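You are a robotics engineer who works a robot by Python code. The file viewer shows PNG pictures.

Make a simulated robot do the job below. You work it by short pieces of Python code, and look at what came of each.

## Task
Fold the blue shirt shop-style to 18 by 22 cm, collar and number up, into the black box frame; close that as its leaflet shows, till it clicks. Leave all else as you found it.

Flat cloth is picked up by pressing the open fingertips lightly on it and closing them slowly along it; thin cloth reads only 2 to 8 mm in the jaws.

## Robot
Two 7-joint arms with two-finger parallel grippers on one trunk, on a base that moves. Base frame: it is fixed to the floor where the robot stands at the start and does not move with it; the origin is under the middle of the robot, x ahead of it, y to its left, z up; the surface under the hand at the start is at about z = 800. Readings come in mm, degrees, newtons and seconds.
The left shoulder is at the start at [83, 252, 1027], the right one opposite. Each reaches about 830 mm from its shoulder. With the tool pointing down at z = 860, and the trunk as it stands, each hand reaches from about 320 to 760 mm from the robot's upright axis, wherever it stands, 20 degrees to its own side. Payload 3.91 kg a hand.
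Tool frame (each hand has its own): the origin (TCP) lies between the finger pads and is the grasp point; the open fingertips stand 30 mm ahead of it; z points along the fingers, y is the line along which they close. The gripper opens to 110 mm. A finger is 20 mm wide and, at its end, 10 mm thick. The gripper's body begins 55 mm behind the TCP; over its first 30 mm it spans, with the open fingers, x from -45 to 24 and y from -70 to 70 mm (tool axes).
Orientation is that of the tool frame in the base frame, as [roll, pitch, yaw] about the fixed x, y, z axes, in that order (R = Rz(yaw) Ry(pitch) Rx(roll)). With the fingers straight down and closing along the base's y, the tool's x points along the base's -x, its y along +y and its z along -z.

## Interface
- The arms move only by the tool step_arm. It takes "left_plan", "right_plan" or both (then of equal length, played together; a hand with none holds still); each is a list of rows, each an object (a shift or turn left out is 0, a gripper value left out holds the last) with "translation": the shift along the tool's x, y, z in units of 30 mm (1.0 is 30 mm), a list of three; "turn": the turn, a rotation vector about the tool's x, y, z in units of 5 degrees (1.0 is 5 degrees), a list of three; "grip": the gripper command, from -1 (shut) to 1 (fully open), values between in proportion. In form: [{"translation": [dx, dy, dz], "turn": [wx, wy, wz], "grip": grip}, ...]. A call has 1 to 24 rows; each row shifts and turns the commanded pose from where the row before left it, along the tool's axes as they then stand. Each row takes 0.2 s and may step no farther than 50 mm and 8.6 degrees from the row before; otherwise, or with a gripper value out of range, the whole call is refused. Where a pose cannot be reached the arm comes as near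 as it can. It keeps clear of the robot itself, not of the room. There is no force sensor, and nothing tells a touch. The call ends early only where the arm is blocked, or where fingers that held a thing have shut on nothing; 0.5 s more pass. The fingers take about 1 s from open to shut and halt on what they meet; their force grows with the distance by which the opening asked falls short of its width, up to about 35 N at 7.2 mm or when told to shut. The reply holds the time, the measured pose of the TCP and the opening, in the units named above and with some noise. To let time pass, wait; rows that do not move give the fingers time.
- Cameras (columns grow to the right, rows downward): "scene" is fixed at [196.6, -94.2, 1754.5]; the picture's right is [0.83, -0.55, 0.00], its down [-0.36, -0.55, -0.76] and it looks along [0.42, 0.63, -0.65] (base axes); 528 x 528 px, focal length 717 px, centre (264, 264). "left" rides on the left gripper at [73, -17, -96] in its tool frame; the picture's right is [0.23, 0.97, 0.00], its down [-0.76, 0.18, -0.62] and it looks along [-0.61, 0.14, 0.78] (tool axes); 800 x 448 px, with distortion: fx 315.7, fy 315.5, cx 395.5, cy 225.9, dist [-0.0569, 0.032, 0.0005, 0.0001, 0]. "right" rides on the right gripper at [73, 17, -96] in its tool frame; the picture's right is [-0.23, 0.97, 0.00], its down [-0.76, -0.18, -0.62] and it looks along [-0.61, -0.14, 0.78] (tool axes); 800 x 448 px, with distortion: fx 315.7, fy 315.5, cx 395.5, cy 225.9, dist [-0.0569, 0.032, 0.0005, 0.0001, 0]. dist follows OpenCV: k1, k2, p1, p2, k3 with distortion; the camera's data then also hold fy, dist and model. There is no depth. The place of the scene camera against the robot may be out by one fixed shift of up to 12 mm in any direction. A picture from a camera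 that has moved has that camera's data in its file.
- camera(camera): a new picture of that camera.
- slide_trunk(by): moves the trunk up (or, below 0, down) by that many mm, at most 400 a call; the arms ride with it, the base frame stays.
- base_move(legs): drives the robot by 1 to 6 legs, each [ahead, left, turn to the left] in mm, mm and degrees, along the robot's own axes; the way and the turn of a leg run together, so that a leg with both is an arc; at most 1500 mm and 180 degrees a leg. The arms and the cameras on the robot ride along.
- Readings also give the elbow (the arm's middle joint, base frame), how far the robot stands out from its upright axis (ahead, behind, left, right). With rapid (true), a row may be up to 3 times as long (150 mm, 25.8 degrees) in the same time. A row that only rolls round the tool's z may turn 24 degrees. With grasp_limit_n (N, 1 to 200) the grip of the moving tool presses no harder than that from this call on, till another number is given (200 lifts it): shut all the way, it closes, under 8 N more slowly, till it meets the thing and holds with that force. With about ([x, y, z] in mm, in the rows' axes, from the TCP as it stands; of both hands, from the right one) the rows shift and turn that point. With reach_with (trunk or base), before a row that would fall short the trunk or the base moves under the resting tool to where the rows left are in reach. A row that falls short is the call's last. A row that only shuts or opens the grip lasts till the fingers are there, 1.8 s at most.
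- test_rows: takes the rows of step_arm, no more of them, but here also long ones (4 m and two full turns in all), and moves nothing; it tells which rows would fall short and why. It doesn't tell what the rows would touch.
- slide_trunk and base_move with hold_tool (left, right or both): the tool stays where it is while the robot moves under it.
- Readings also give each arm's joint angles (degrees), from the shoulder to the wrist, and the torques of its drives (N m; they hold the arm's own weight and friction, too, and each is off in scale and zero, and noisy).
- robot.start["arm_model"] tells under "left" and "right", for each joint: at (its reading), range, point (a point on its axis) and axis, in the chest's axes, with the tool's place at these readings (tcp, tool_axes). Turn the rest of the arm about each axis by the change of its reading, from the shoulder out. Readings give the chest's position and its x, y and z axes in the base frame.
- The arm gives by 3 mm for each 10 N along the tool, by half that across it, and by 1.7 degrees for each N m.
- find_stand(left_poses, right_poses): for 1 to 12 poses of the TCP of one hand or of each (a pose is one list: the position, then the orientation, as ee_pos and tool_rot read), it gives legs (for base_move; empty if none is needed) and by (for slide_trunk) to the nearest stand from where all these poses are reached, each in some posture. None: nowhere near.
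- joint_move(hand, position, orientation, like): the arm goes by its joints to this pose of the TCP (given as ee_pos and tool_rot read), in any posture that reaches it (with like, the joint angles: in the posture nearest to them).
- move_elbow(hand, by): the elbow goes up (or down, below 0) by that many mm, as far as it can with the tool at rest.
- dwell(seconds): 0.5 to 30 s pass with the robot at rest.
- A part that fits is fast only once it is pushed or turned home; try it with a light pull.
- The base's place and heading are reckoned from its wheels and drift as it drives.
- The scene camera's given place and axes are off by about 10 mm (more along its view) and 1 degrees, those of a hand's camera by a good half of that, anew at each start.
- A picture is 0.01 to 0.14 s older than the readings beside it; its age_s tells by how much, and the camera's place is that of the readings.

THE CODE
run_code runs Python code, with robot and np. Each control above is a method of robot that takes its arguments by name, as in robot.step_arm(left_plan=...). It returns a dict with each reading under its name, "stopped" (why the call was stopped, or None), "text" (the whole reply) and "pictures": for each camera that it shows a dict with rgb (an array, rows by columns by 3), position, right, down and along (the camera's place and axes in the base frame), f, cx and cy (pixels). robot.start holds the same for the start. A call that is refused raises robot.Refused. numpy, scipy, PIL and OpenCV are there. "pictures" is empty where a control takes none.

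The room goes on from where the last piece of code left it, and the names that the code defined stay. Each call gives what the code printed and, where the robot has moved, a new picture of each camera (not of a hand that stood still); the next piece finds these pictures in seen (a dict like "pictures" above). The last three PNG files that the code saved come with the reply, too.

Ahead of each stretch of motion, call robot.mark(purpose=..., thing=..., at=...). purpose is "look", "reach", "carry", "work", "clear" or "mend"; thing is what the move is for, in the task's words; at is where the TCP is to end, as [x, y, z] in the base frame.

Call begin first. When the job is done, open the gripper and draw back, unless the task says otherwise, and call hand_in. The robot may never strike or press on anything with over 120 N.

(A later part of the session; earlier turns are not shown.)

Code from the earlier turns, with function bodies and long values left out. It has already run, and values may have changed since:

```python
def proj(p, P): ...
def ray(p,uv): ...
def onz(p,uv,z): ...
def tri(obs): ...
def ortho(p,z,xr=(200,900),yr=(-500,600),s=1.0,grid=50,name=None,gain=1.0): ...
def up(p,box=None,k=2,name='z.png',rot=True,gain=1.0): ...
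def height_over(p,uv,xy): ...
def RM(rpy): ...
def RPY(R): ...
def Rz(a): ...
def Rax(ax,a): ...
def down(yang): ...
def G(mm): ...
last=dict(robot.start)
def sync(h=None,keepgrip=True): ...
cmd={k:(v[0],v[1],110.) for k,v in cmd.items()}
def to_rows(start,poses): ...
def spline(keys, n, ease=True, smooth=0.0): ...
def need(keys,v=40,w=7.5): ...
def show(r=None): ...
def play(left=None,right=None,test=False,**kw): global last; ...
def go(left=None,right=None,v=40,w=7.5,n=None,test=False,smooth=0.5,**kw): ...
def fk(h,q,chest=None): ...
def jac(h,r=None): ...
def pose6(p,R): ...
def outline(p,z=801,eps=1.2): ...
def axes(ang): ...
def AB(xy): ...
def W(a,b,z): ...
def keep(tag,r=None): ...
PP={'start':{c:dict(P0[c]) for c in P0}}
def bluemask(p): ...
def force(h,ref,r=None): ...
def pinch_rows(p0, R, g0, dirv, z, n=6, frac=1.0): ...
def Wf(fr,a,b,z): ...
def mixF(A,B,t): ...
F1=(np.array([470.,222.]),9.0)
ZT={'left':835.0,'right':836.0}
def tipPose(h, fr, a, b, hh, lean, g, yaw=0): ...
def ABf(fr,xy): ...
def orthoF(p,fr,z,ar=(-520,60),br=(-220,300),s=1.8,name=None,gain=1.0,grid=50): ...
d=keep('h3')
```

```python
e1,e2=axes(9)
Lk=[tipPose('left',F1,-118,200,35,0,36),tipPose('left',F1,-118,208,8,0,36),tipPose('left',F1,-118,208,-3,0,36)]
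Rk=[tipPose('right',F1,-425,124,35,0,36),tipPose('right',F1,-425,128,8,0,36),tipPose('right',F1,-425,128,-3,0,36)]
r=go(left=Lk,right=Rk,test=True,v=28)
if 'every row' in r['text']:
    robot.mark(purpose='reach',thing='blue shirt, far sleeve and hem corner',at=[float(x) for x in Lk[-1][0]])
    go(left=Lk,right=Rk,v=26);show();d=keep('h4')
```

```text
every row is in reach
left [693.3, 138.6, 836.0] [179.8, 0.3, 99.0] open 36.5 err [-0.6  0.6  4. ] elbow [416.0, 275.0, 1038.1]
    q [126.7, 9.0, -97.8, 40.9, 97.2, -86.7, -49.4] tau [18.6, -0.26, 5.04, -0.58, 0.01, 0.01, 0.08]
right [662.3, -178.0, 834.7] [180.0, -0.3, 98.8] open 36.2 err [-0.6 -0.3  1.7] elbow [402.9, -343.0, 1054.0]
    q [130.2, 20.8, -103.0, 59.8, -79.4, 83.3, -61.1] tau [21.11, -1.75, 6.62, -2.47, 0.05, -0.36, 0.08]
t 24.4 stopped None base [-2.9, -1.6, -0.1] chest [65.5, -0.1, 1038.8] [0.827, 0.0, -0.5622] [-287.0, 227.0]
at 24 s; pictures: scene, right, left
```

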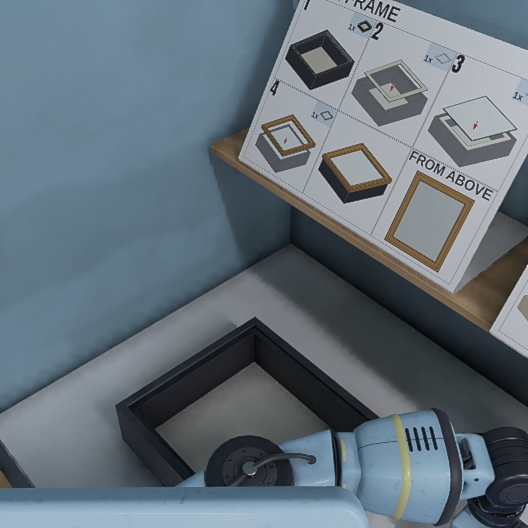

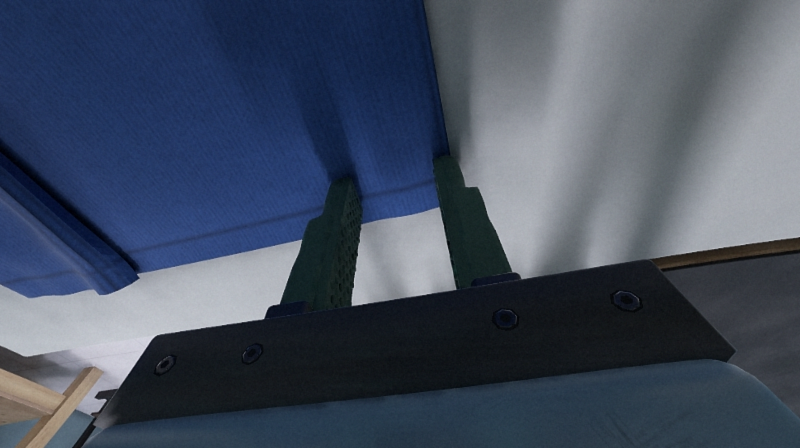

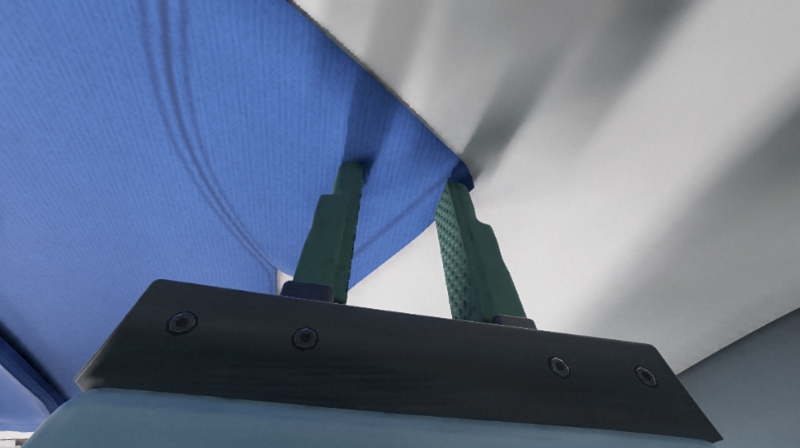

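```python
robot.mark(purpose='work',thing='blue shirt, pinch the far side',at=[float(x) for x in Wf(F1,-118,192.5,833)])
play(left=pinch_rows(cmd['left'][0],down(9),36,-e2,833,n=5),right=pinch_rows(cmd['right'][0],down(9),36,-e2,832,n=5))
show();d=keep('p2')
```

```text
left [679.1, 135.4, 836.0] [179.6, 0.0, 99.0] open 4.6 err [ 0.5 -0.2  3. ] elbow [414.0, 294.0, 1040.1]
    q [127.2, 12.3, -97.7, 49.1, 96.5, -86.3, -44.5] tau [18.49, -0.42, 5.67, -0.56, 0.22, -0.36, -0.01]
right [647.6, -179.6, 834.8] [179.5, 0.0, 99.0] open 5.1 err [0.  0.6 2.8] elbow [397.9, -359.0, 1057.1]
    q [131.0, 23.7, -103.3, 66.4, -80.3, 82.5, -57.6] tau [18.32, -1.27, 5.84, -1.95, 0.19, -0.11, 0.1]
t 26.1 stopped None base [-2.8, -1.6, -0.1] chest [65.6, -0.2, 1038.6] [0.8269, 0.0, -0.5624] [-287.0, 227.0]
at 26 s; pictures: scene, right, left
```

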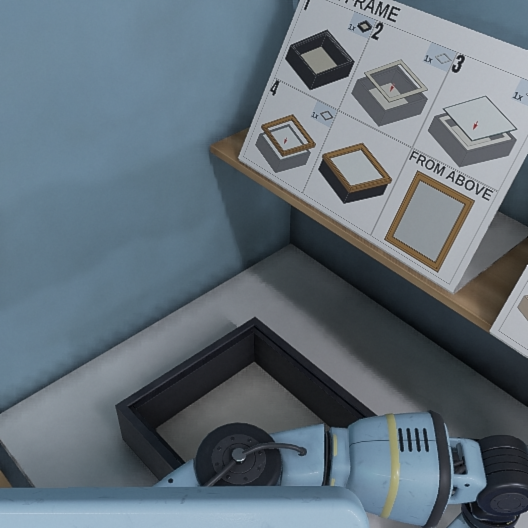

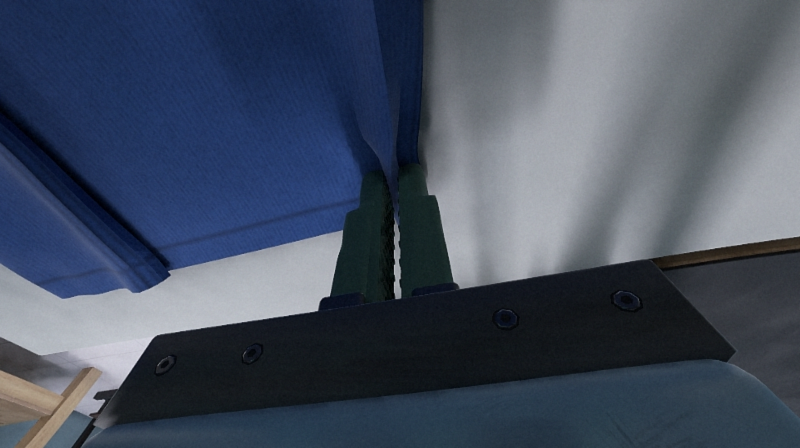

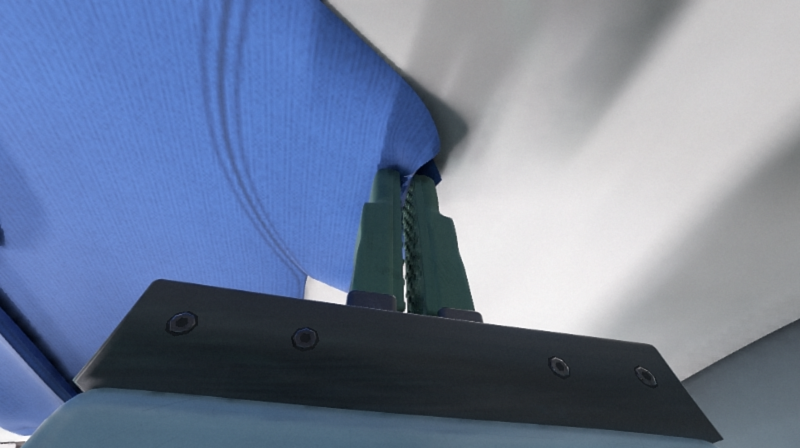

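```python
n=14;Lt=[];Rt=[]
v=np.minimum(1,np.minimum(np.arange(1,n+1)/2.,np.arange(n,0,-1)/3.));ts=np.cumsum(v)/v.sum()
for t in ts:
    th=np.pi*t
    Lt.append(tipPose('left',F1,-118,83+109.5*np.cos(th),6+(28-6)*t+68*np.sin(th),-38*t,0))
    Rt.append(tipPose('right',F1,-425,76.5+36*np.cos(th),4+(16-4)*t+18*np.sin(th),-38*t,0))
r=play(left=Lt,right=Rt,test=True)
if 'every row' in r['text']:
    robot.mark(purpose='work',thing='blue shirt, fold the far side in',at=[float(x) for x in Lt[-1][0]])
    play(left=Lt,right=Rt);show();d=keep('f5')
    orthoF(d['left'],F1,808,name='a.png');orthoF(d['right'],F1,808,name='b.png',gain=1.3)
```

```text
every row is in reach
left [443.7, 98.6, 857.4] [142.1, 0.1, 99.2] open 4.3 err [-0.3  0.2  0.8] elbow [386.1, 366.1, 1107.0]
    q [141.1, 24.8, -109.3, 135.2, 59.1, -90.0, 32.4] tau [13.9, 0.58, 7.66, -0.86, -0.5, -0.28, 0.0]
right [557.9, -193.9, 845.7] [141.9, 0.0, 98.9] open 4.6 err [-0.3  0.4  0.1] elbow [318.0, -486.1, 1066.9]
    q [136.6, 49.2, -110.4, 122.1, -127.1, 62.5, -13.5] tau [14.89, -2.18, 8.18, -1.6, -0.42, -0.48, 0.1]
t 29.3 stopped None base [-2.8, -1.6, -0.1] chest [66.1, 0.1, 1037.6] [0.826, 0.0, -0.5637] [-287.0, 227.0]
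at 29 s; pictures: scene, right, left, a.png, b.png
```

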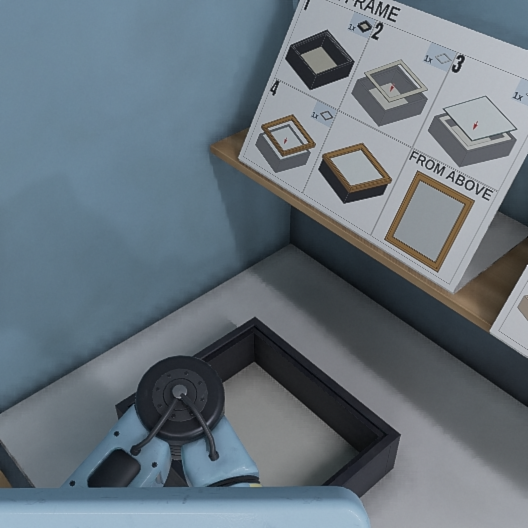

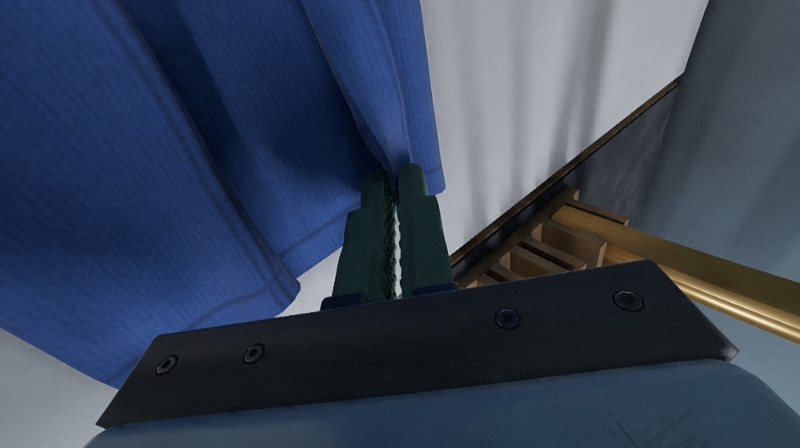

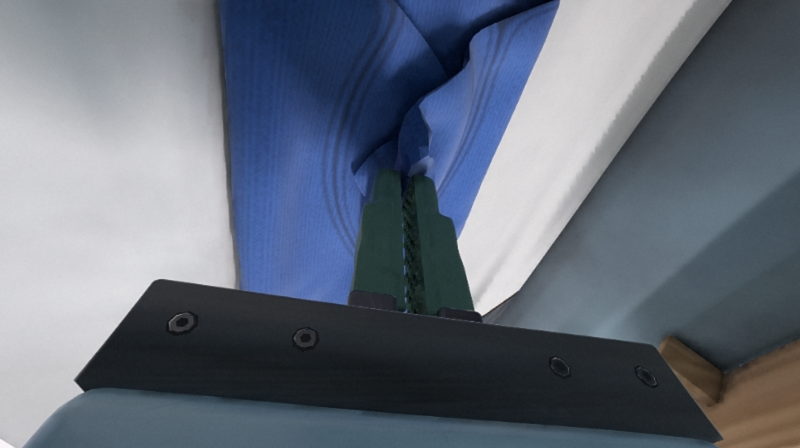

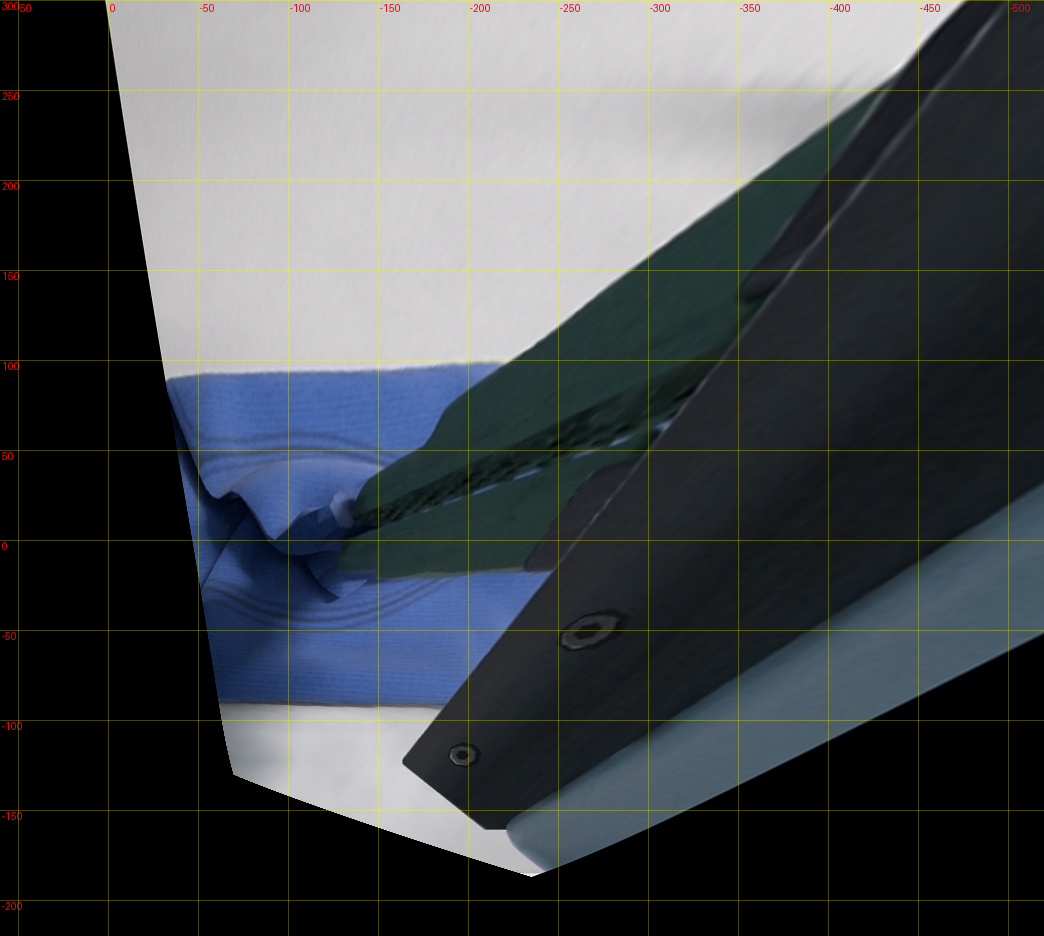

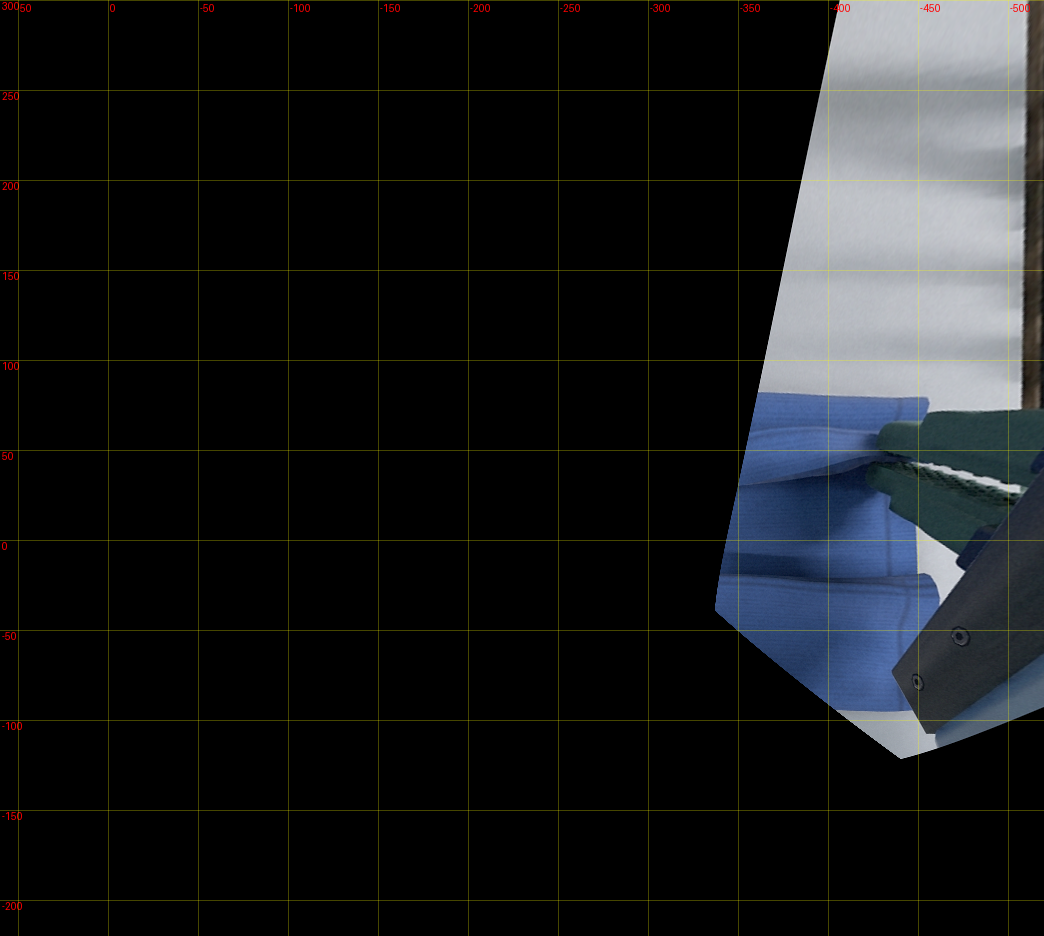

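```python
robot.mark(purpose='clear',thing='blue shirt, let go of the far flap',at=[float(x) for x in tipPose('left',F1,-80,-50,110,-10,40)[0]])
Lt=[tipPose('left',F1,-118,b,h,l,g) for b,h,l,g in [(-25,28,-38,0),(-25,30,-38,16),(-28,34,-38,30),(-35,40,-38,36),(-46,52,-36,36)]]
Rt=[tipPose('right',F1,-425,b,h,l,g) for b,h,l,g in [(48,16,-38,0),(48,19,-38,16),(45,24,-38,30),(38,30,-38,36),(27,42,-36,36)]]
play(left=Lt,right=Rt)
go(left=[tipPose('left',F1,-100,-50,90,-24,40),tipPose('left',F1,-50,-10,170,0,44)],right=[tipPose('right',F1,-410,10,80,-24,40),tipPose('right',F1,-340,-10,150,0,44)],v=35)
show();d=keep('h5')
orthoF(d['left'],F1,809,name='a.png');orthoF(d['right'],F1,809,name='b.png',gain=1.3)
```

```text
left [467.4, 171.6, 1005.6] [-180.0, 0.0, 99.2] open 42.1 err [-0.5  0.5  0.6] elbow [332.0, 443.2, 1140.0]
    q [148.9, 40.1, -91.2, 107.4, 112.4, -98.2, -12.0] tau [15.68, -1.97, 8.3, -2.4, 0.06, -0.14, 0.09]
right [512.4, -115.0, 986.4] [179.9, 0.2, 99.2] open 43.5 err [-0.9  0.4  0.4] elbow [362.0, -383.0, 1154.0]
    q [149.6, 28.3, -98.2, 95.5, -67.7, 92.1, -33.2] tau [17.98, -1.84, 8.37, -4.06, -0.09, -0.45, 0.13]
t 32.6 stopped None base [-2.9, -1.6, -0.1] chest [66.1, -0.1, 1037.9] [0.8264, 0.0, -0.5631] [-287.0, 227.0]
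at 33 s; pictures: scene, right, left, a.png, b.png
```

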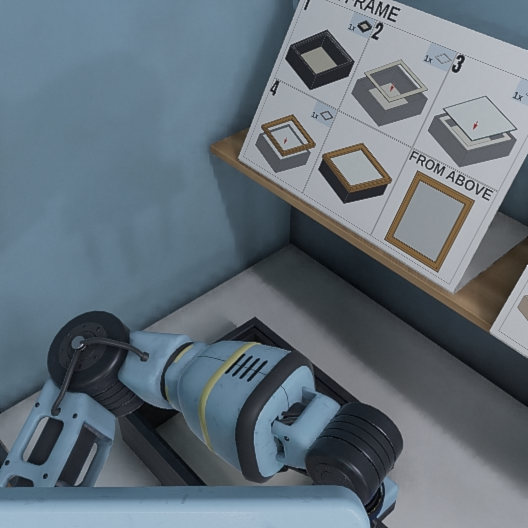

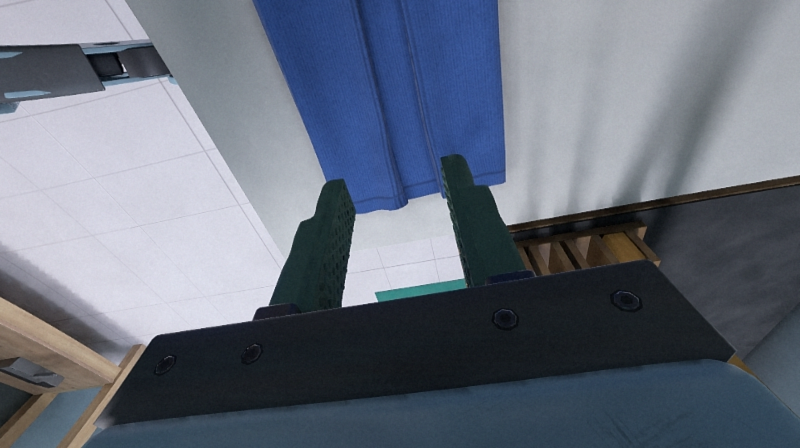

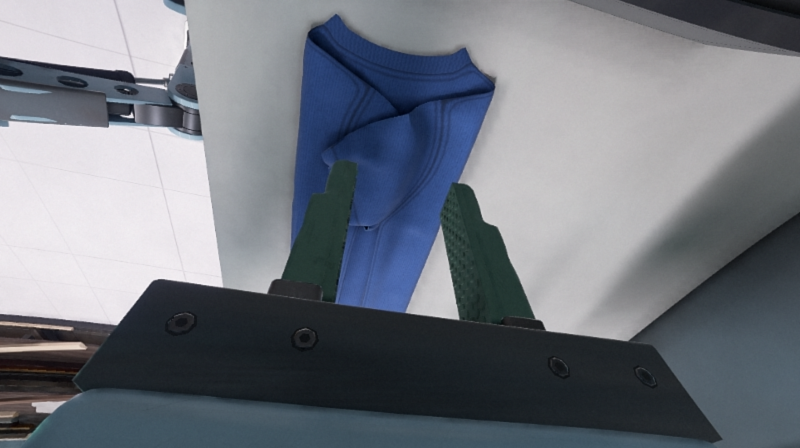

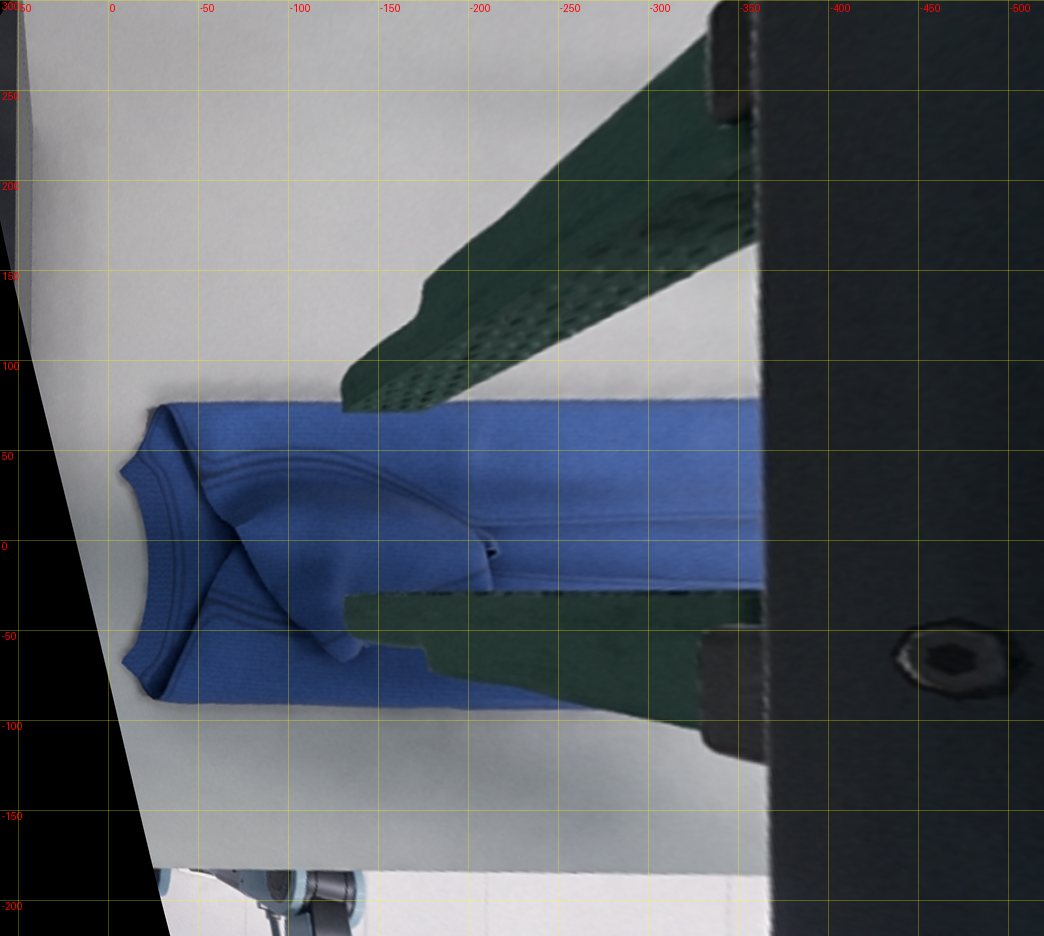

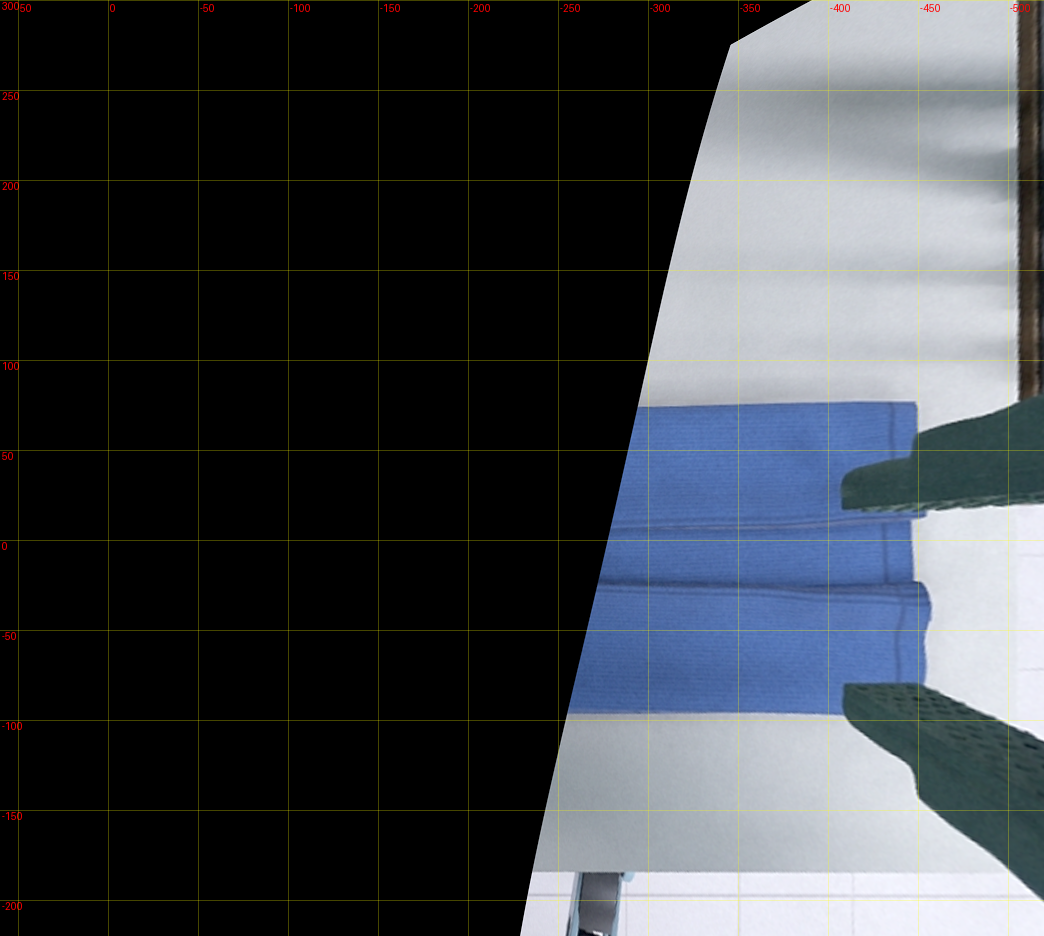

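```python
YAW={'left':-90,'right':90}
def tp(h,fr,a,b,hh,lean,g,splay=0,yaw=None,z0=None):
    # fingertips at (a,b), hh above one layer on the table; closing along a; lean towards +a; splay towards +b
    e1,e2=axes(fr[1]);A=np.r_[e1,0];B=np.r_[e2,0]
    R=Rax(B,-lean)@Rax(A,splay)@down(fr[1]+(YAW[h] if yaw is None else yaw))
    tip=Wf(fr,a,b,(ZT[h]-30 if z0 is None else z0)+hh);return (tip-30*R[:,2],R,g)
print(tp('left',F1,0,0,0,30,0)[1][:,2])
def hemfold(sp,n=18,a0=-409,a1=-66,h1=32,lean=35):
    v=np.minimum(1,np.minimum(np.arange(1,n+1)/2.5,np.arange(n,0,-1)/3.));ts=np.cumsum(v)/v.sum();Lt=[];Rt=[]
    for t in ts:
        th=np.pi*t;a=(a0+a1)/2-(a1-a0)/2*np.cos(th);hh=5+(h1-5)*t+120*np.sin(th)
        Lt.append(tp('left',F1,a,56,hh,lean*t,0,sp));Rt.append(tp('right',F1,a,-76,hh,lean*t,0,-sp))
    return Lt,Rt
for sp in (0,5,10):
    print('splay',sp)
    Lk=[tp('left',F1,-400,56,90,0,36,sp),tp('left',F1,-425,56,0,0,36,sp)];Rk=[tp('right',F1,-420,-76,80,0,36,-sp),tp('right',F1,-425,-76,0,0,36,-sp)]
    Lt,Rt=hemfold(sp,n=9)
    l0=spline([cmd['left']]+Lk,15);r0=spline([cmd['right']]+Rk,15)
    play(left=l0+Lt,right=r0+Rt,test=True)
```

```text
[ 0.1 -0.5 -0.9]
splay 0
left hand would fall short: row 10, 11, 12, 13, 14, 15, 16, 17 (row 10: the arm would meet the robot's body; short by 10.0 mm and 2.0 degrees; another posture of the arm reaches the last pose; with reach_with the robot looks for a place from which the rows are in reach)
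right hand would fall short: row 21, 22, 23, 24 (row 21: the arm would meet the robot's body; short by 31.0 mm and 2.0 degrees; no clear posture reaches the last pose from here; it does with the base 0.0 mm ahead and 100.0 to the left and the trunk moved by 150.0; with reach_with the robot looks for a place from which the rows are in reach)
splay 5
left hand would fall short: row 10, 11, 12, 13, 14, 15, 16, 17, 18 (row 10: the arm would meet the robot's body; short by 12.0 mm and 3.0 degrees; another posture of the arm reaches the last pose; with reach_with the robot looks for a place from which the rows are in reach)
right hand would fall short: row 21, 22, 23, 24 (row 21: the arm would meet the robot's body; short by 27.0 mm and 2.0 degrees; no clear posture reaches the last pose from here; it does with the base 0.0 mm ahead and 100.0 to the left and the trunk moved by 150.0; with reach_with the robot looks for a place from which the rows are in reach)
splay 10
left hand would fall short: row 10, 11, 12, 13, 14, 15, 16, 17, 18 (row 10: the arm would meet the robot's body; short by 18.0 mm and 4.0 degrees; another posture of the arm reaches the last pose; with reach_with the robot looks for a place from which the rows are in reach)
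right hand would fall short: row 21, 22, 23, 24 (row 21: the arm would meet the robot's body; short by 22.0 mm and 2.0 degrees; no clear posture reaches the last pose from here; it does with the base 0.0 mm ahead and 100.0 to the left and the trunk moved by 150.0; with reach_with the robot looks for a place from which the rows are in reach)
at 33 s; pictures: scene
```

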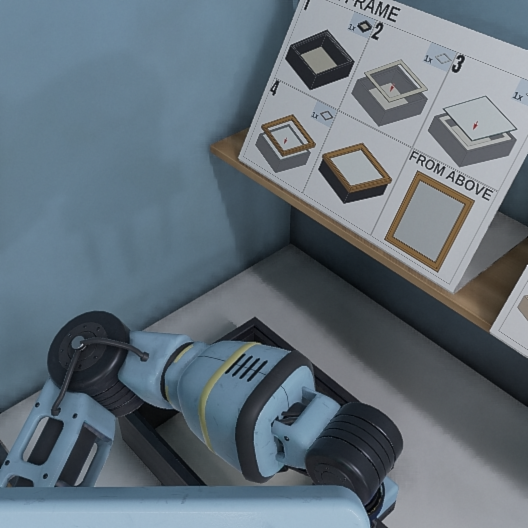

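```python
def fs(Ls=None,Rs=None):
    kw={}
    if Ls: kw['left_poses']=[pose6(p[0],p[1]) for p in Ls]
    if Rs: kw['right_poses']=[pose6(p[0],p[1]) for p in Rs]
    r=robot.find_stand(**kw);return r['text'].replace('\n',' ')
for sp in (0,8):
  for lean in (0,20,35):
    Lt,Rt=hemfold(sp,n=9,lean=lean)
    Ls=[tp('left',F1,-425,56,0,0,36,sp),Lt[4],Lt[-1]];Rs=[tp('right',F1,-425,-76,0,0,36,-sp),Rt[4],Rt[-1]]
    print(sp,lean,'both',fs(Ls,Rs),'| L',fs(Ls,None),'| R',fs(None,Rs))
print('pick',fs([tp('left',F1,-215,56,0,0,36)],[tp('right',F1,-215,-76,0,0,36)]))
for lean in (0,20):
    print('place',lean,fs([tp('left',F1,290,166,35,lean,36)],[tp('right',F1,290,36,35,lean,36)]))
```

```text
0 0 both legs: None by: None | L legs: [[75.0, -75.0, 0.0], [0.0, 0.0, -15.0]] by: 0.0 | R legs: [[75.0, 0.0, 0.0]] by: 0.0
0 20 both legs: None by: None | L legs: [[75.0, -75.0, 0.0], [0.0, 0.0, -15.0]] by: 0.0 | R legs: [[0.0, 0.0, 15.0]] by: 100.0
0 35 both legs: None by: None | L legs: [[75.0, -75.0, 0.0], [0.0, 0.0, -15.0]] by: 0.0 | R legs: [[0.0, 0.0, 30.0]] by: 0.0
8 0 both legs: None by: None | L legs: [[75.0, -225.0, 0.0]] by: 0.0 | R legs: [] by: 0.0
8 20 both legs: None by: None | L legs: [[75.0, -225.0, 0.0]] by: 0.0 | R legs: [[0.0, 0.0, 15.0]] by: 100.0
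8 35 both legs: None by: None | L legs: [[75.0, -225.0, 0.0]] by: 0.0 | R legs: [[0.0, 0.0, 30.0]] by: 100.0
pick legs: [[0.0, -75.0, 0.0]] by: 0.0
place 0 legs: None by: None
place 20 legs: [[525.0, 1200.0, 0.0], [0.0, 0.0, -90.0]] by: 100.0
at 33 s; pictures: scene
```

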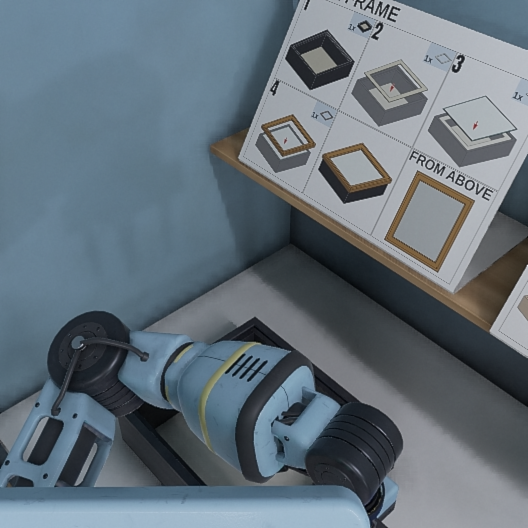

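```python
def T(Lk,Rk,n=24):
    l0=spline([cmd['left']]+Lk,n,ease=False);r0=spline([cmd['right']]+Rk,n,ease=False)
    r=robot.test_rows(left_plan=to_rows(cmd['left'],l0),right_plan=to_rows(cmd['right'],r0));return r['text'].replace('; with reach_with the robot looks for a place from which the rows are in reach','').replace('(1 is at the shoulder)','')
Laway=(np.array([450,420,1050.]),down(9),40);Raway=(np.array([400,-480,1050.]),down(60),40)
print('L hem alone',T([tp('left',F1,-400,56,90,0,36),tp('left',F1,-425,56,0,0,36)],[Raway,Raway]))
for lean in (0,35): print('R end alone',lean,T([Laway],[tp('right',F1,-66,-76,32,lean,36)]))
for a in (-425,-330,-215,-120,-66):
  for sp in (0,12):
    print(a,sp,T([tp('left',F1,a,56,100,0,36,sp),tp('left',F1,a,56,0,0,36,sp)],[tp('right',F1,a,-76,100,0,36,-sp),tp('right',F1,a,-76,0,0,36,-sp)]))
```

```text
L hem alone left hand would fall short: row 17, 18, 19, 20, 21, 23, 24 (row 17: the arm would meet the robot's body; short by 14.0 mm and 3.0 degrees; no clear posture reaches the last pose from here; it does with the base 0.0 mm ahead and -200.0 to the left)
right hand would fall short: row 23, 24 (row 23: joint 1, 6 at its end ; short by 15.0 mm and 2.0 degrees; another posture of the arm reaches the last pose)
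R end alone 0 every row is in reach
R end alone 35 right hand would fall short: row 17, 18, 19, 20, 21, 22, 23, 24 (row 17: the arm would meet the robot's body; short by 13.0 mm and 4.0 degrees; no clear posture reaches the last pose from here; it does with the base 0.0 mm ahead and 100.0 to the left and the trunk moved by 150.0)
-425 0 left hand would fall short: row 16, 17, 18, 19, 20 (row 16: the arm would meet the robot's body; short by 19.0 mm and 4.0 degrees; no clear posture reaches the last pose from here; it does with the base 0.0 mm ahead and -200.0 to the left)
-425 12 left hand would fall short: row 15, 16, 17, 18, 19, 20 (row 15: the arm would meet the robot's body; short by 10.0 mm and 2.0 degrees; no clear posture reaches the last pose from here; it does with the base 141.0 mm ahead and -141.0 to the left)
-330 0 every row is in reach
-330 12 left hand would fall short: row 19, 20 (row 19: the arm would meet the robot's body; short by 7.0 mm and 2.0 degrees; no clear posture reaches the last pose from here; it does with the base 0.0 mm ahead and -100.0 to the left; it does with the tool turned by [-17.0, -24.0, 4.0] degrees about the base axes)
-215 0 every row is in reach
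-215 12 every row is in reach
-120 0 every row is in reach
-120 12 every row is in reach
-66 0 every row is in reach
-66 12 every row is in reach
at 33 s; pictures: scene
```

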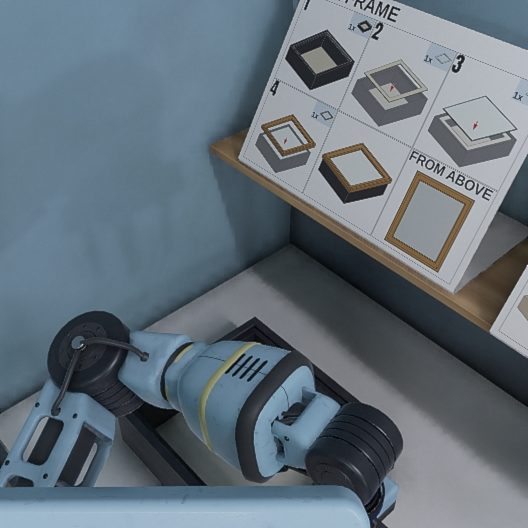

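```python
print(last['stands out'])
for a in (0,80,160,220,290):
    Lp=tp('left',F1,a,166,35,0,36);Rp=tp('right',F1,a,36,35,0,36)
    print(a,'R',fs(None,[Rp]),'| L',fs([Lp],None),'| both',fs([Lp],[Rp]))
for a in (220,290):
    Lp=tp('left',F1,a,36,35,0,36,yaw=90);Rp=tp('right',F1,a,166,35,0,36,yaw=-90)
    print('swapped',a,fs([Lp],[Rp]))
```

```text
[570.0, 320.0, 510.0, 450.0]
0 R legs: [[0.0, 0.0, 30.0]] by: 0.0 | L legs: [[75.0, 0.0, 0.0]] by: 0.0 | both legs: [[150.0, 0.0, 0.0], [0.0, 0.0, 15.0]] by: 100.0
80 R legs: [[0.0, 0.0, 60.0]] by: 0.0 | L legs: [[75.0, 0.0, 0.0]] by: 0.0 | both legs: [[225.0, 0.0, 0.0], [0.0, 0.0, 30.0]] by: 100.0
160 R legs: [[0.0, 0.0, 60.0]] by: 0.0 | L legs: [[75.0, 0.0, 0.0]] by: 0.0 | both legs: None by: None
220 R legs: [[75.0, 0.0, 0.0], [0.0, 0.0, 60.0]] by: 0.0 | L legs: [[75.0, 0.0, 0.0]] by: 0.0 | both legs: None by: None
290 R legs: [[0.0, 0.0, 90.0]] by: 0.0 | L legs: [[75.0, 0.0, 0.0]] by: 0.0 | both legs: None by: None
swapped 220 legs: [[150.0, 0.0, 0.0], [0.0, 0.0, 60.0]] by: 100.0
swapped 290 legs: None by: None
at 33 s; pictures: scene
```

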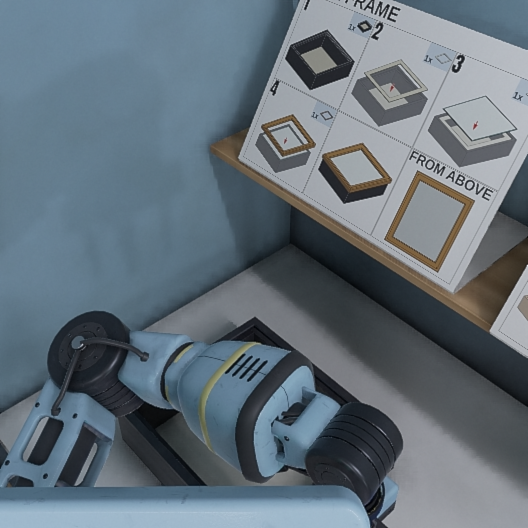

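```python
up(PP['h4']['scene'],(0,380,140,528),7,'a.png',rot=False,gain=1.5)
print(onz(PP['h4']['scene'],[(0,443),(24,486),(0,470),(10,487),(0,413)],803))
# probe: a pose that is only reachable well to the left / behind
for p in [(0,900,1000),(-200,900,1000),(100,1000,1000),(-500,900,1000),(200,800,1000)]:
    print(p,fs([(np.array(p,float),down(180),0)],None))
```

```text
[[217.6 693.1 803. ]
 [223.3 598.1 803. ]
 [202.1 644.9 803. ]
 [205.3 607.9 803. ]
 [236.1 750.6 803. ]]
(0, 900, 1000) legs: [[-300.0, 1125.0, 0.0], [0.0, 0.0, -15.0]] by: 100.0
(-200, 900, 1000) legs: [[-525.0, 1050.0, 0.0]] by: 100.0
(100, 1000, 1000) legs: [[-150.0, 1125.0, 0.0]] by: 100.0
(-500, 900, 1000) legs: [[-825.0, 1050.0, 0.0]] by: 100.0
(200, 800, 1000) legs: [[75.0, 0.0, 0.0]] by: 100.0
at 33 s; pictures: scene, a.png
```

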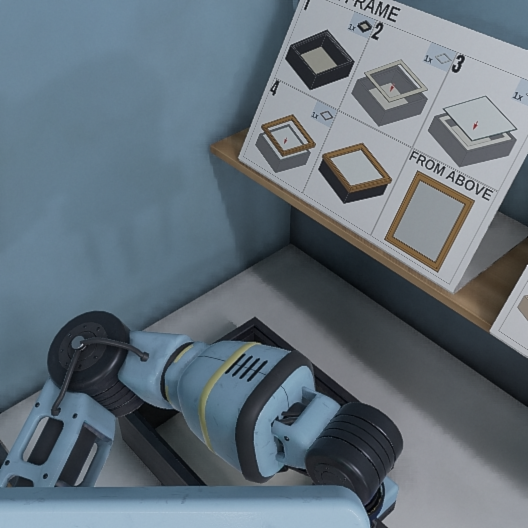

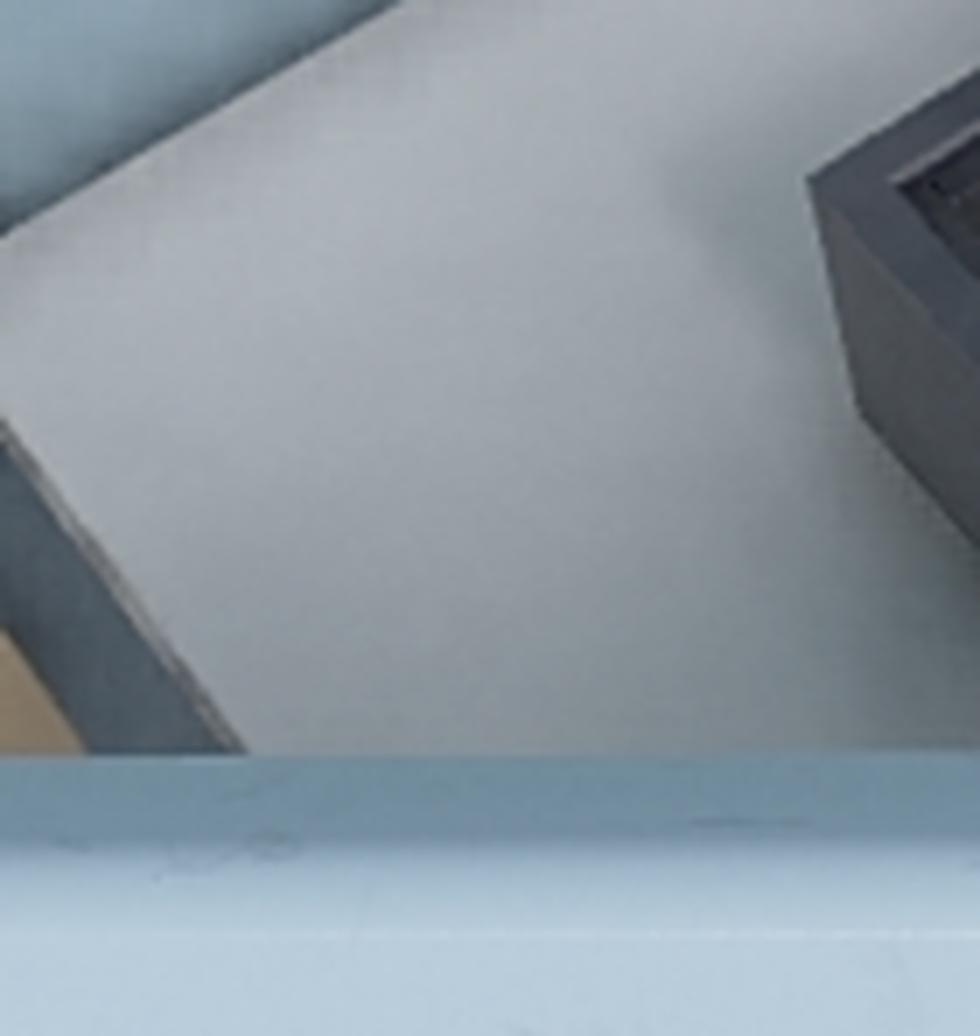

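```python
YAW={'left':90,'right':-90}
def rel(P,S):  # pose as it would be for the present base, if the base stood at S=(x,y,heading)
    x0,y0,h0=last['robot x, y, heading'];Rr=Rz(h0-S[2]);return (Rr@(P[0]-np.array([S[0],S[1],0]))+np.array([x0,y0,0]),Rr@P[1],P[2])
def pair(a,hh,lean=0,bn=-76,bf=56,g=36,fr=None): 
    fr=fr or F1;return tp('left',fr,a,bn,hh,lean,g),tp('right',fr,a,bf,hh,lean,g)
def TS(S,prs):
    return T([rel(p[0],S) for p in prs],[rel(p[1],S) for p in prs])
for S_ in [(0,0,0),(0,0,-8),(0,0,-15),(50,0,0),(80,-40,0)]:
    print(S_,'pick:',TS(S_,[pair(-400,90),pair(-425,0)]))
    for lean in (0,15,30): print('   end',lean,TS(S_,[pair(-200,120),pair(-66,32,lean)]))
for lean in (0,15,30):
    print(lean,fs(*zip(pair(-425,0),pair(-240,130,lean/2),pair(-66,32,lean))))
```

```text
(0, 0, 0) pick: left hand would fall short: row 19, 20, 21, 23, 24 (row 19: the arm would meet the robot's body; short by 18.0 mm and 4.0 degrees; no clear posture reaches the last pose from here; it does with the base 71.0 mm ahead and -71.0 to the left; it does with the tool turned by [-18.0, -24.0, 0.0] degrees about the base axes)
   end 0 right hand would fall short: row 23, 24 (row 23: the arm would meet the robot's body; short by 19.0 mm and 0.0 degrees; no clear posture reaches the last pose from here; it does with the base 0.0 mm ahead and 100.0 to the left; it does with the tool turned by [15.0, 2.0, 0.0] degrees about the base axes)
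   end 15 right hand would fall short: row 22, 23, 24 (row 22: the arm would meet the robot's body; short by 29.0 mm and 3.0 degrees; no clear posture reaches the last pose from here; it does with the base 71.0 mm ahead and 71.0 to the left and the trunk moved by 150.0)
   end 30 right hand would fall short: row 21, 22, 23, 24 (row 21: the arm would meet the robot's body; short by 29.0 mm and 5.0 degrees; no clear posture reaches the last pose from here; it does with the base 141.0 mm ahead and 141.0 to the left)
(0, 0, -8) pick: left hand would fall short: row 19, 20, 21, 22 (row 19: the arm would meet the other arm; short by 9.0 mm and 3.0 degrees; the last pose is in reach with the trunk moved by 100.0 mm)
   end 0 right hand would fall short: row 19, 20, 21, 22, 23, 24 (row 19: the arm would meet the robot's body; short by 27.0 mm and 0.0 degrees; no clear posture reaches the last pose from here; it does with the base 71.0 mm ahead and 71.0 to the left and the trunk moved by 150.0)
   end 15 right hand would fall short: row 18, 19, 20, 21, 22, 23, 24 (row 18: the arm would meet the robot's body; short by 15.0 mm and 4.0 degrees; no clear posture reaches the last pose from here; it does with the base 141.0 mm ahead and 141.0 to the left)
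   end 30 right hand would fall short: row 18, 19, 20, 21, 22, 23, 24 (row 18: the arm would meet the robot's body; short by 17.0 mm and 3.0 degrees; no clear posture reaches the last pose from here; it does with the base 0.0 mm ahead and 200.0 to the left and the trunk moved by 150.0)
(0, 0, -15) pick: left hand would fall short: row 18, 19, 20, 23 (row 18: the arm would meet the other arm; short by 10.0 mm and 4.0 degrees; the last pose is in reach with the trunk moved by 100.0 mm)
   end 0 right hand would fall short: row 15, 16, 17, 18, 19, 20, 21, 22, 23, 24 (row 15: the arm would meet the robot's body; short by 17.0 mm and 4.0 degrees; no clear posture reaches the last pose from here; it does with the base 141.0 mm ahead and 141.0 to the left)
   end 15 left hand would fall short: row 24 (row 24: joint 4 at its end ; short by 12.0 mm and 1.0 degrees; the last pose is in reach with the trunk moved by 50.0 mm)
right hand would fall short: row 15, 16, 17, 18, 19, 20, 21, 22, 23, 24 (row 15: the arm would meet the robot's body; short by 17.0 mm and 4.0 degrees; no clear posture reaches the last pose from here; it does with the base 0.0 mm ahead and 200.0 to the left and the trunk moved by 150.0)
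   end 30 left hand would fall short: row 23, 24 (row 23: joint 4 at its end ; short by 17.0 mm and 3.0 degrees; the last pose is in reach with the trunk moved by 100.0 mm)
right hand would fall short: row 14, 15, 16, 17, 18, 19, 20, 21, 22, 23, 24 (row 14: the arm would meet the robot's body; short by 13.0 mm and 3.0 degrees; no clear posture reaches the last pose from here; it does with the base 0.0 mm ahead and 300.0 to the left)
(50, 0, 0) pick: left hand would fall short: row 19, 20, 22, 23, 24 (row 19: the arm would meet the robot's body; short by 18.0 mm and 4.0 degrees; no clear posture reaches the last pose from here; it does with the base 0.0 mm ahead and -100.0 to the left; it does with the tool turned by [-15.0, -2.0, 0.0] degrees about the base axes)
   end 0 right hand would fall short: row 24 (row 24: the arm would meet the robot's body; short by 19.0 mm and 0.0 degrees; the last pose is in reach with the trunk moved by 100.0 mm)
   end 15 right hand would fall short: row 22, 23, 24 (row 22: the arm would meet the robot's body; short by 10.0 mm and 1.0 degrees; no clear posture reaches the last pose from here; it does with the base 71.0 mm ahead and 71.0 to the left and the trunk moved by 150.0)
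   end 30 left hand would fall short: row 24 (row 24: joint 4 at its end ; short by 10.0 mm and 2.0 degrees; the last pose is in reach with the trunk moved by 50.0 mm)
right hand would fall short: row 21, 22, 23, 24 (row 21: the arm would meet the robot's body; short by 10.0 mm and 2.0 degrees; no clear posture reaches the last pose from here; it does with the base 141.0 mm ahead and 141.0 to the left)
(80, -40, 0) pick: every row is in reach
   end 0 left hand would fall short: row 24 (row 24: joint 4 at its end ; short by 9.0 mm and 0.0 degrees; the last pose is in reach with the trunk moved by 50.0 mm)
right hand would fall short: row 23, 24 (row 23: the arm would meet the robot's body; short by 29.0 mm and 0.0 degrees; no clear posture reaches the last pose from here; it does with the base 0.0 mm ahead and 100.0 to the left and the trunk moved by -150.0)
   end 15 left hand would fall short: row 23, 24 (row 23: joint 4 at its end ; short by 20.0 mm and 2.0 degrees; the last pose is in reach with the trunk moved by 100.0 mm)
right hand would fall short: row 21, 22, 23, 24 (row 21: the arm would meet the robot's body; short by 19.0 mm and 2.0 degrees; no clear posture reaches the last pose from here; it does with the base 71.0 mm ahead and 71.0 to the left and the trunk moved by 150.0)
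   end 30 left hand would fall short: row 22, 23, 24 (row 22: joint 4 at its end ; short by 20.0 mm and 3.0 degrees; the last pose is in reach with the trunk moved by 100.0 mm)
right hand would fall short: row 20, 21, 22, 23, 24 (row 20: the arm would meet the robot's body; short by 18.0 mm and 3.0 degrees; no clear posture reaches the last pose from here; it does with the base 0.0 mm ahead and 200.0 to the left)
0 legs: None by: None
15 legs: None by: None
30 legs: None by: None
at 33 s; pictures: scene
```

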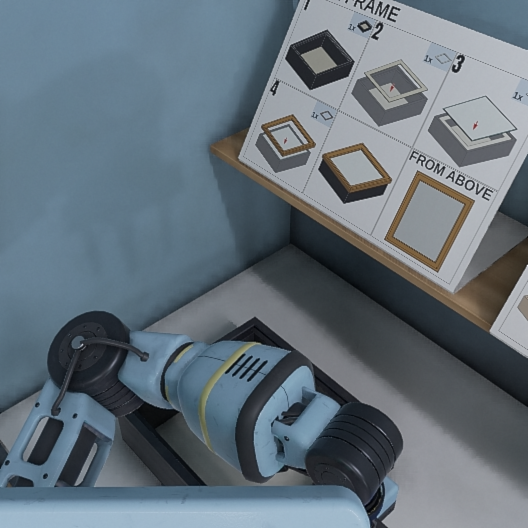

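```python
def short(t): 
    import re
    return 'OK' if 'every row' in t else ' | '.join(re.sub(r'hand would fall short: row (\d+)[^(]*\(row \d+: ([^;]*);.*',r'r\1 \2',l) for l in t.split('\n'))
for S_ in [(60,-60,0),(70,-50,0),(80,-40,0),(90,-50,0),(100,-60,5),(80,-90,5),(100,-110,10)]:
    print('A',S_,short(TS(S_,[pair(-400,90),pair(-425,-3)])),'| mid',short(TS(S_,[pair(-400,90),pair(-425,-3),pair(-350,100,8),pair(-240,135,15)])))
for S_ in [(80,-40,20),(80,-40,25),(80,-40,30),(100,-20,20),(100,-20,25),(100,0,15),(100,0,20),(120,0,20),(120,0,25),(80,0,25),(80,0,30)]:
    print('B',S_,'end',short(TS(S_,[pair(-240,135,15),pair(-120,100,25),pair(-64,32,30),pair(-40,55,28)])),'| pick',short(TS(S_,[pair(-212,100),pair(-212,0)])))
```

```text
A (60, -60, 0) OK | mid OK
A (70, -50, 0) OK | mid OK
A (80, -40, 0) OK | mid OK
A (90, -50, 0) OK | mid OK
A (100, -60, 5) left r20 the arm would meet the robot's body | mid left r14 the arm would meet the robot's body
A (80, -90, 5) OK | mid OK
A (100, -110, 10) OK | mid OK
B (80, -40, 20) end right r23 the arm would meet the robot's body | pick OK
B (80, -40, 25) end OK | pick OK
B (80, -40, 30) end left r14 the arm would meet the robot's body | pick OK
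B (100, -20, 20) end left r14 the arm would meet the robot's body | right r24 the arm would meet the robot's body | pick OK
B (100, -20, 25) end left r13 the arm would meet the robot's body | pick left r18 the arm would meet the robot's body
B (100, 0, 15) end left r14 the arm would meet the robot's body | right r23 the arm would meet the robot's body | pick OK
B (100, 0, 20) end left r14 the arm would meet the robot's body | pick left r19 the arm would meet the robot's body
B (120, 0, 20) end left r12 the arm would meet the robot's body | right r22 the arm would meet the other arm | pick left r16 the arm would meet the robot's body
B (120, 0, 25) end left r11 the arm would meet the robot's body | right r23 the arm would meet the other arm | pick left r15 the arm would meet the robot's body
B (80, 0, 25) end left r14 the arm would meet the robot's body | pick left r19 the arm would meet the robot's body
B (80, 0, 30) end left r14 the arm would meet the robot's body | pick left r18 the arm would meet the robot's body
at 33 s; pictures: scene
```

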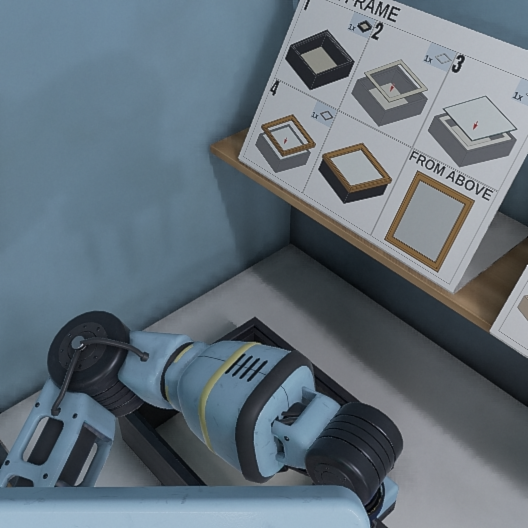

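```python
def base_to(S,hold=None):
    global last
    x0,y0,h0=last['robot x, y, heading'];dv=Rz(-h0)@np.array([S[0]-x0,S[1]-y0,0]);dh=S[2]-h0
    # a leg with a turn is an arc: the way is told in the turning axes
    if abs(dh)>0.5:
        th=np.radians(dh);dv=Rz(-dh/2)@dv*(th/2)/np.sin(th/2)
    kw={'hold_tool':hold} if hold else {}
    last=robot.base_move(legs=[[float(dv[0]),float(dv[1]),float(dh)]],**kw);sync();return last
robot.mark(purpose='reach',thing='blue shirt, hem corners',at=[float(x) for x in pair(-420,70)[0][0]])
base_to((68,-57,-0.1));show()
pr=[pair(-380,125),pair(-418,70)]
print(T([p[0] for p in pr],[p[1] for p in pr]))
```

```text
left [538.7, 115.3, 1005.5] [179.9, 0.1, 99.2] open 42.1 err [0. 0. 0.] elbow [403.0, 387.1, 1139.8]
    q [148.8, 40.0, -91.1, 107.5, 112.4, -98.1, -12.1] tau [15.08, -1.59, 8.54, -2.18, -0.03, -0.04, 0.05]
right [583.8, -171.0, 986.8] [180.0, 0.0, 99.3] open 43.5 err [0. 0. 0.] elbow [434.1, -439.9, 1154.1]
    q [149.5, 28.3, -98.1, 95.5, -67.6, 92.1, -33.3] tau [17.33, -1.87, 8.1, -3.89, -0.05, -0.4, 0.15]
t 34.3 stopped None base [71.9, -54.4, 0.1] chest [137.5, -56.0, 1038.2] [0.8265, 0.0008, -0.5629] [-287.0, 227.0]
every row is in reach
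at 34 s; pictures: scene, right, left
```

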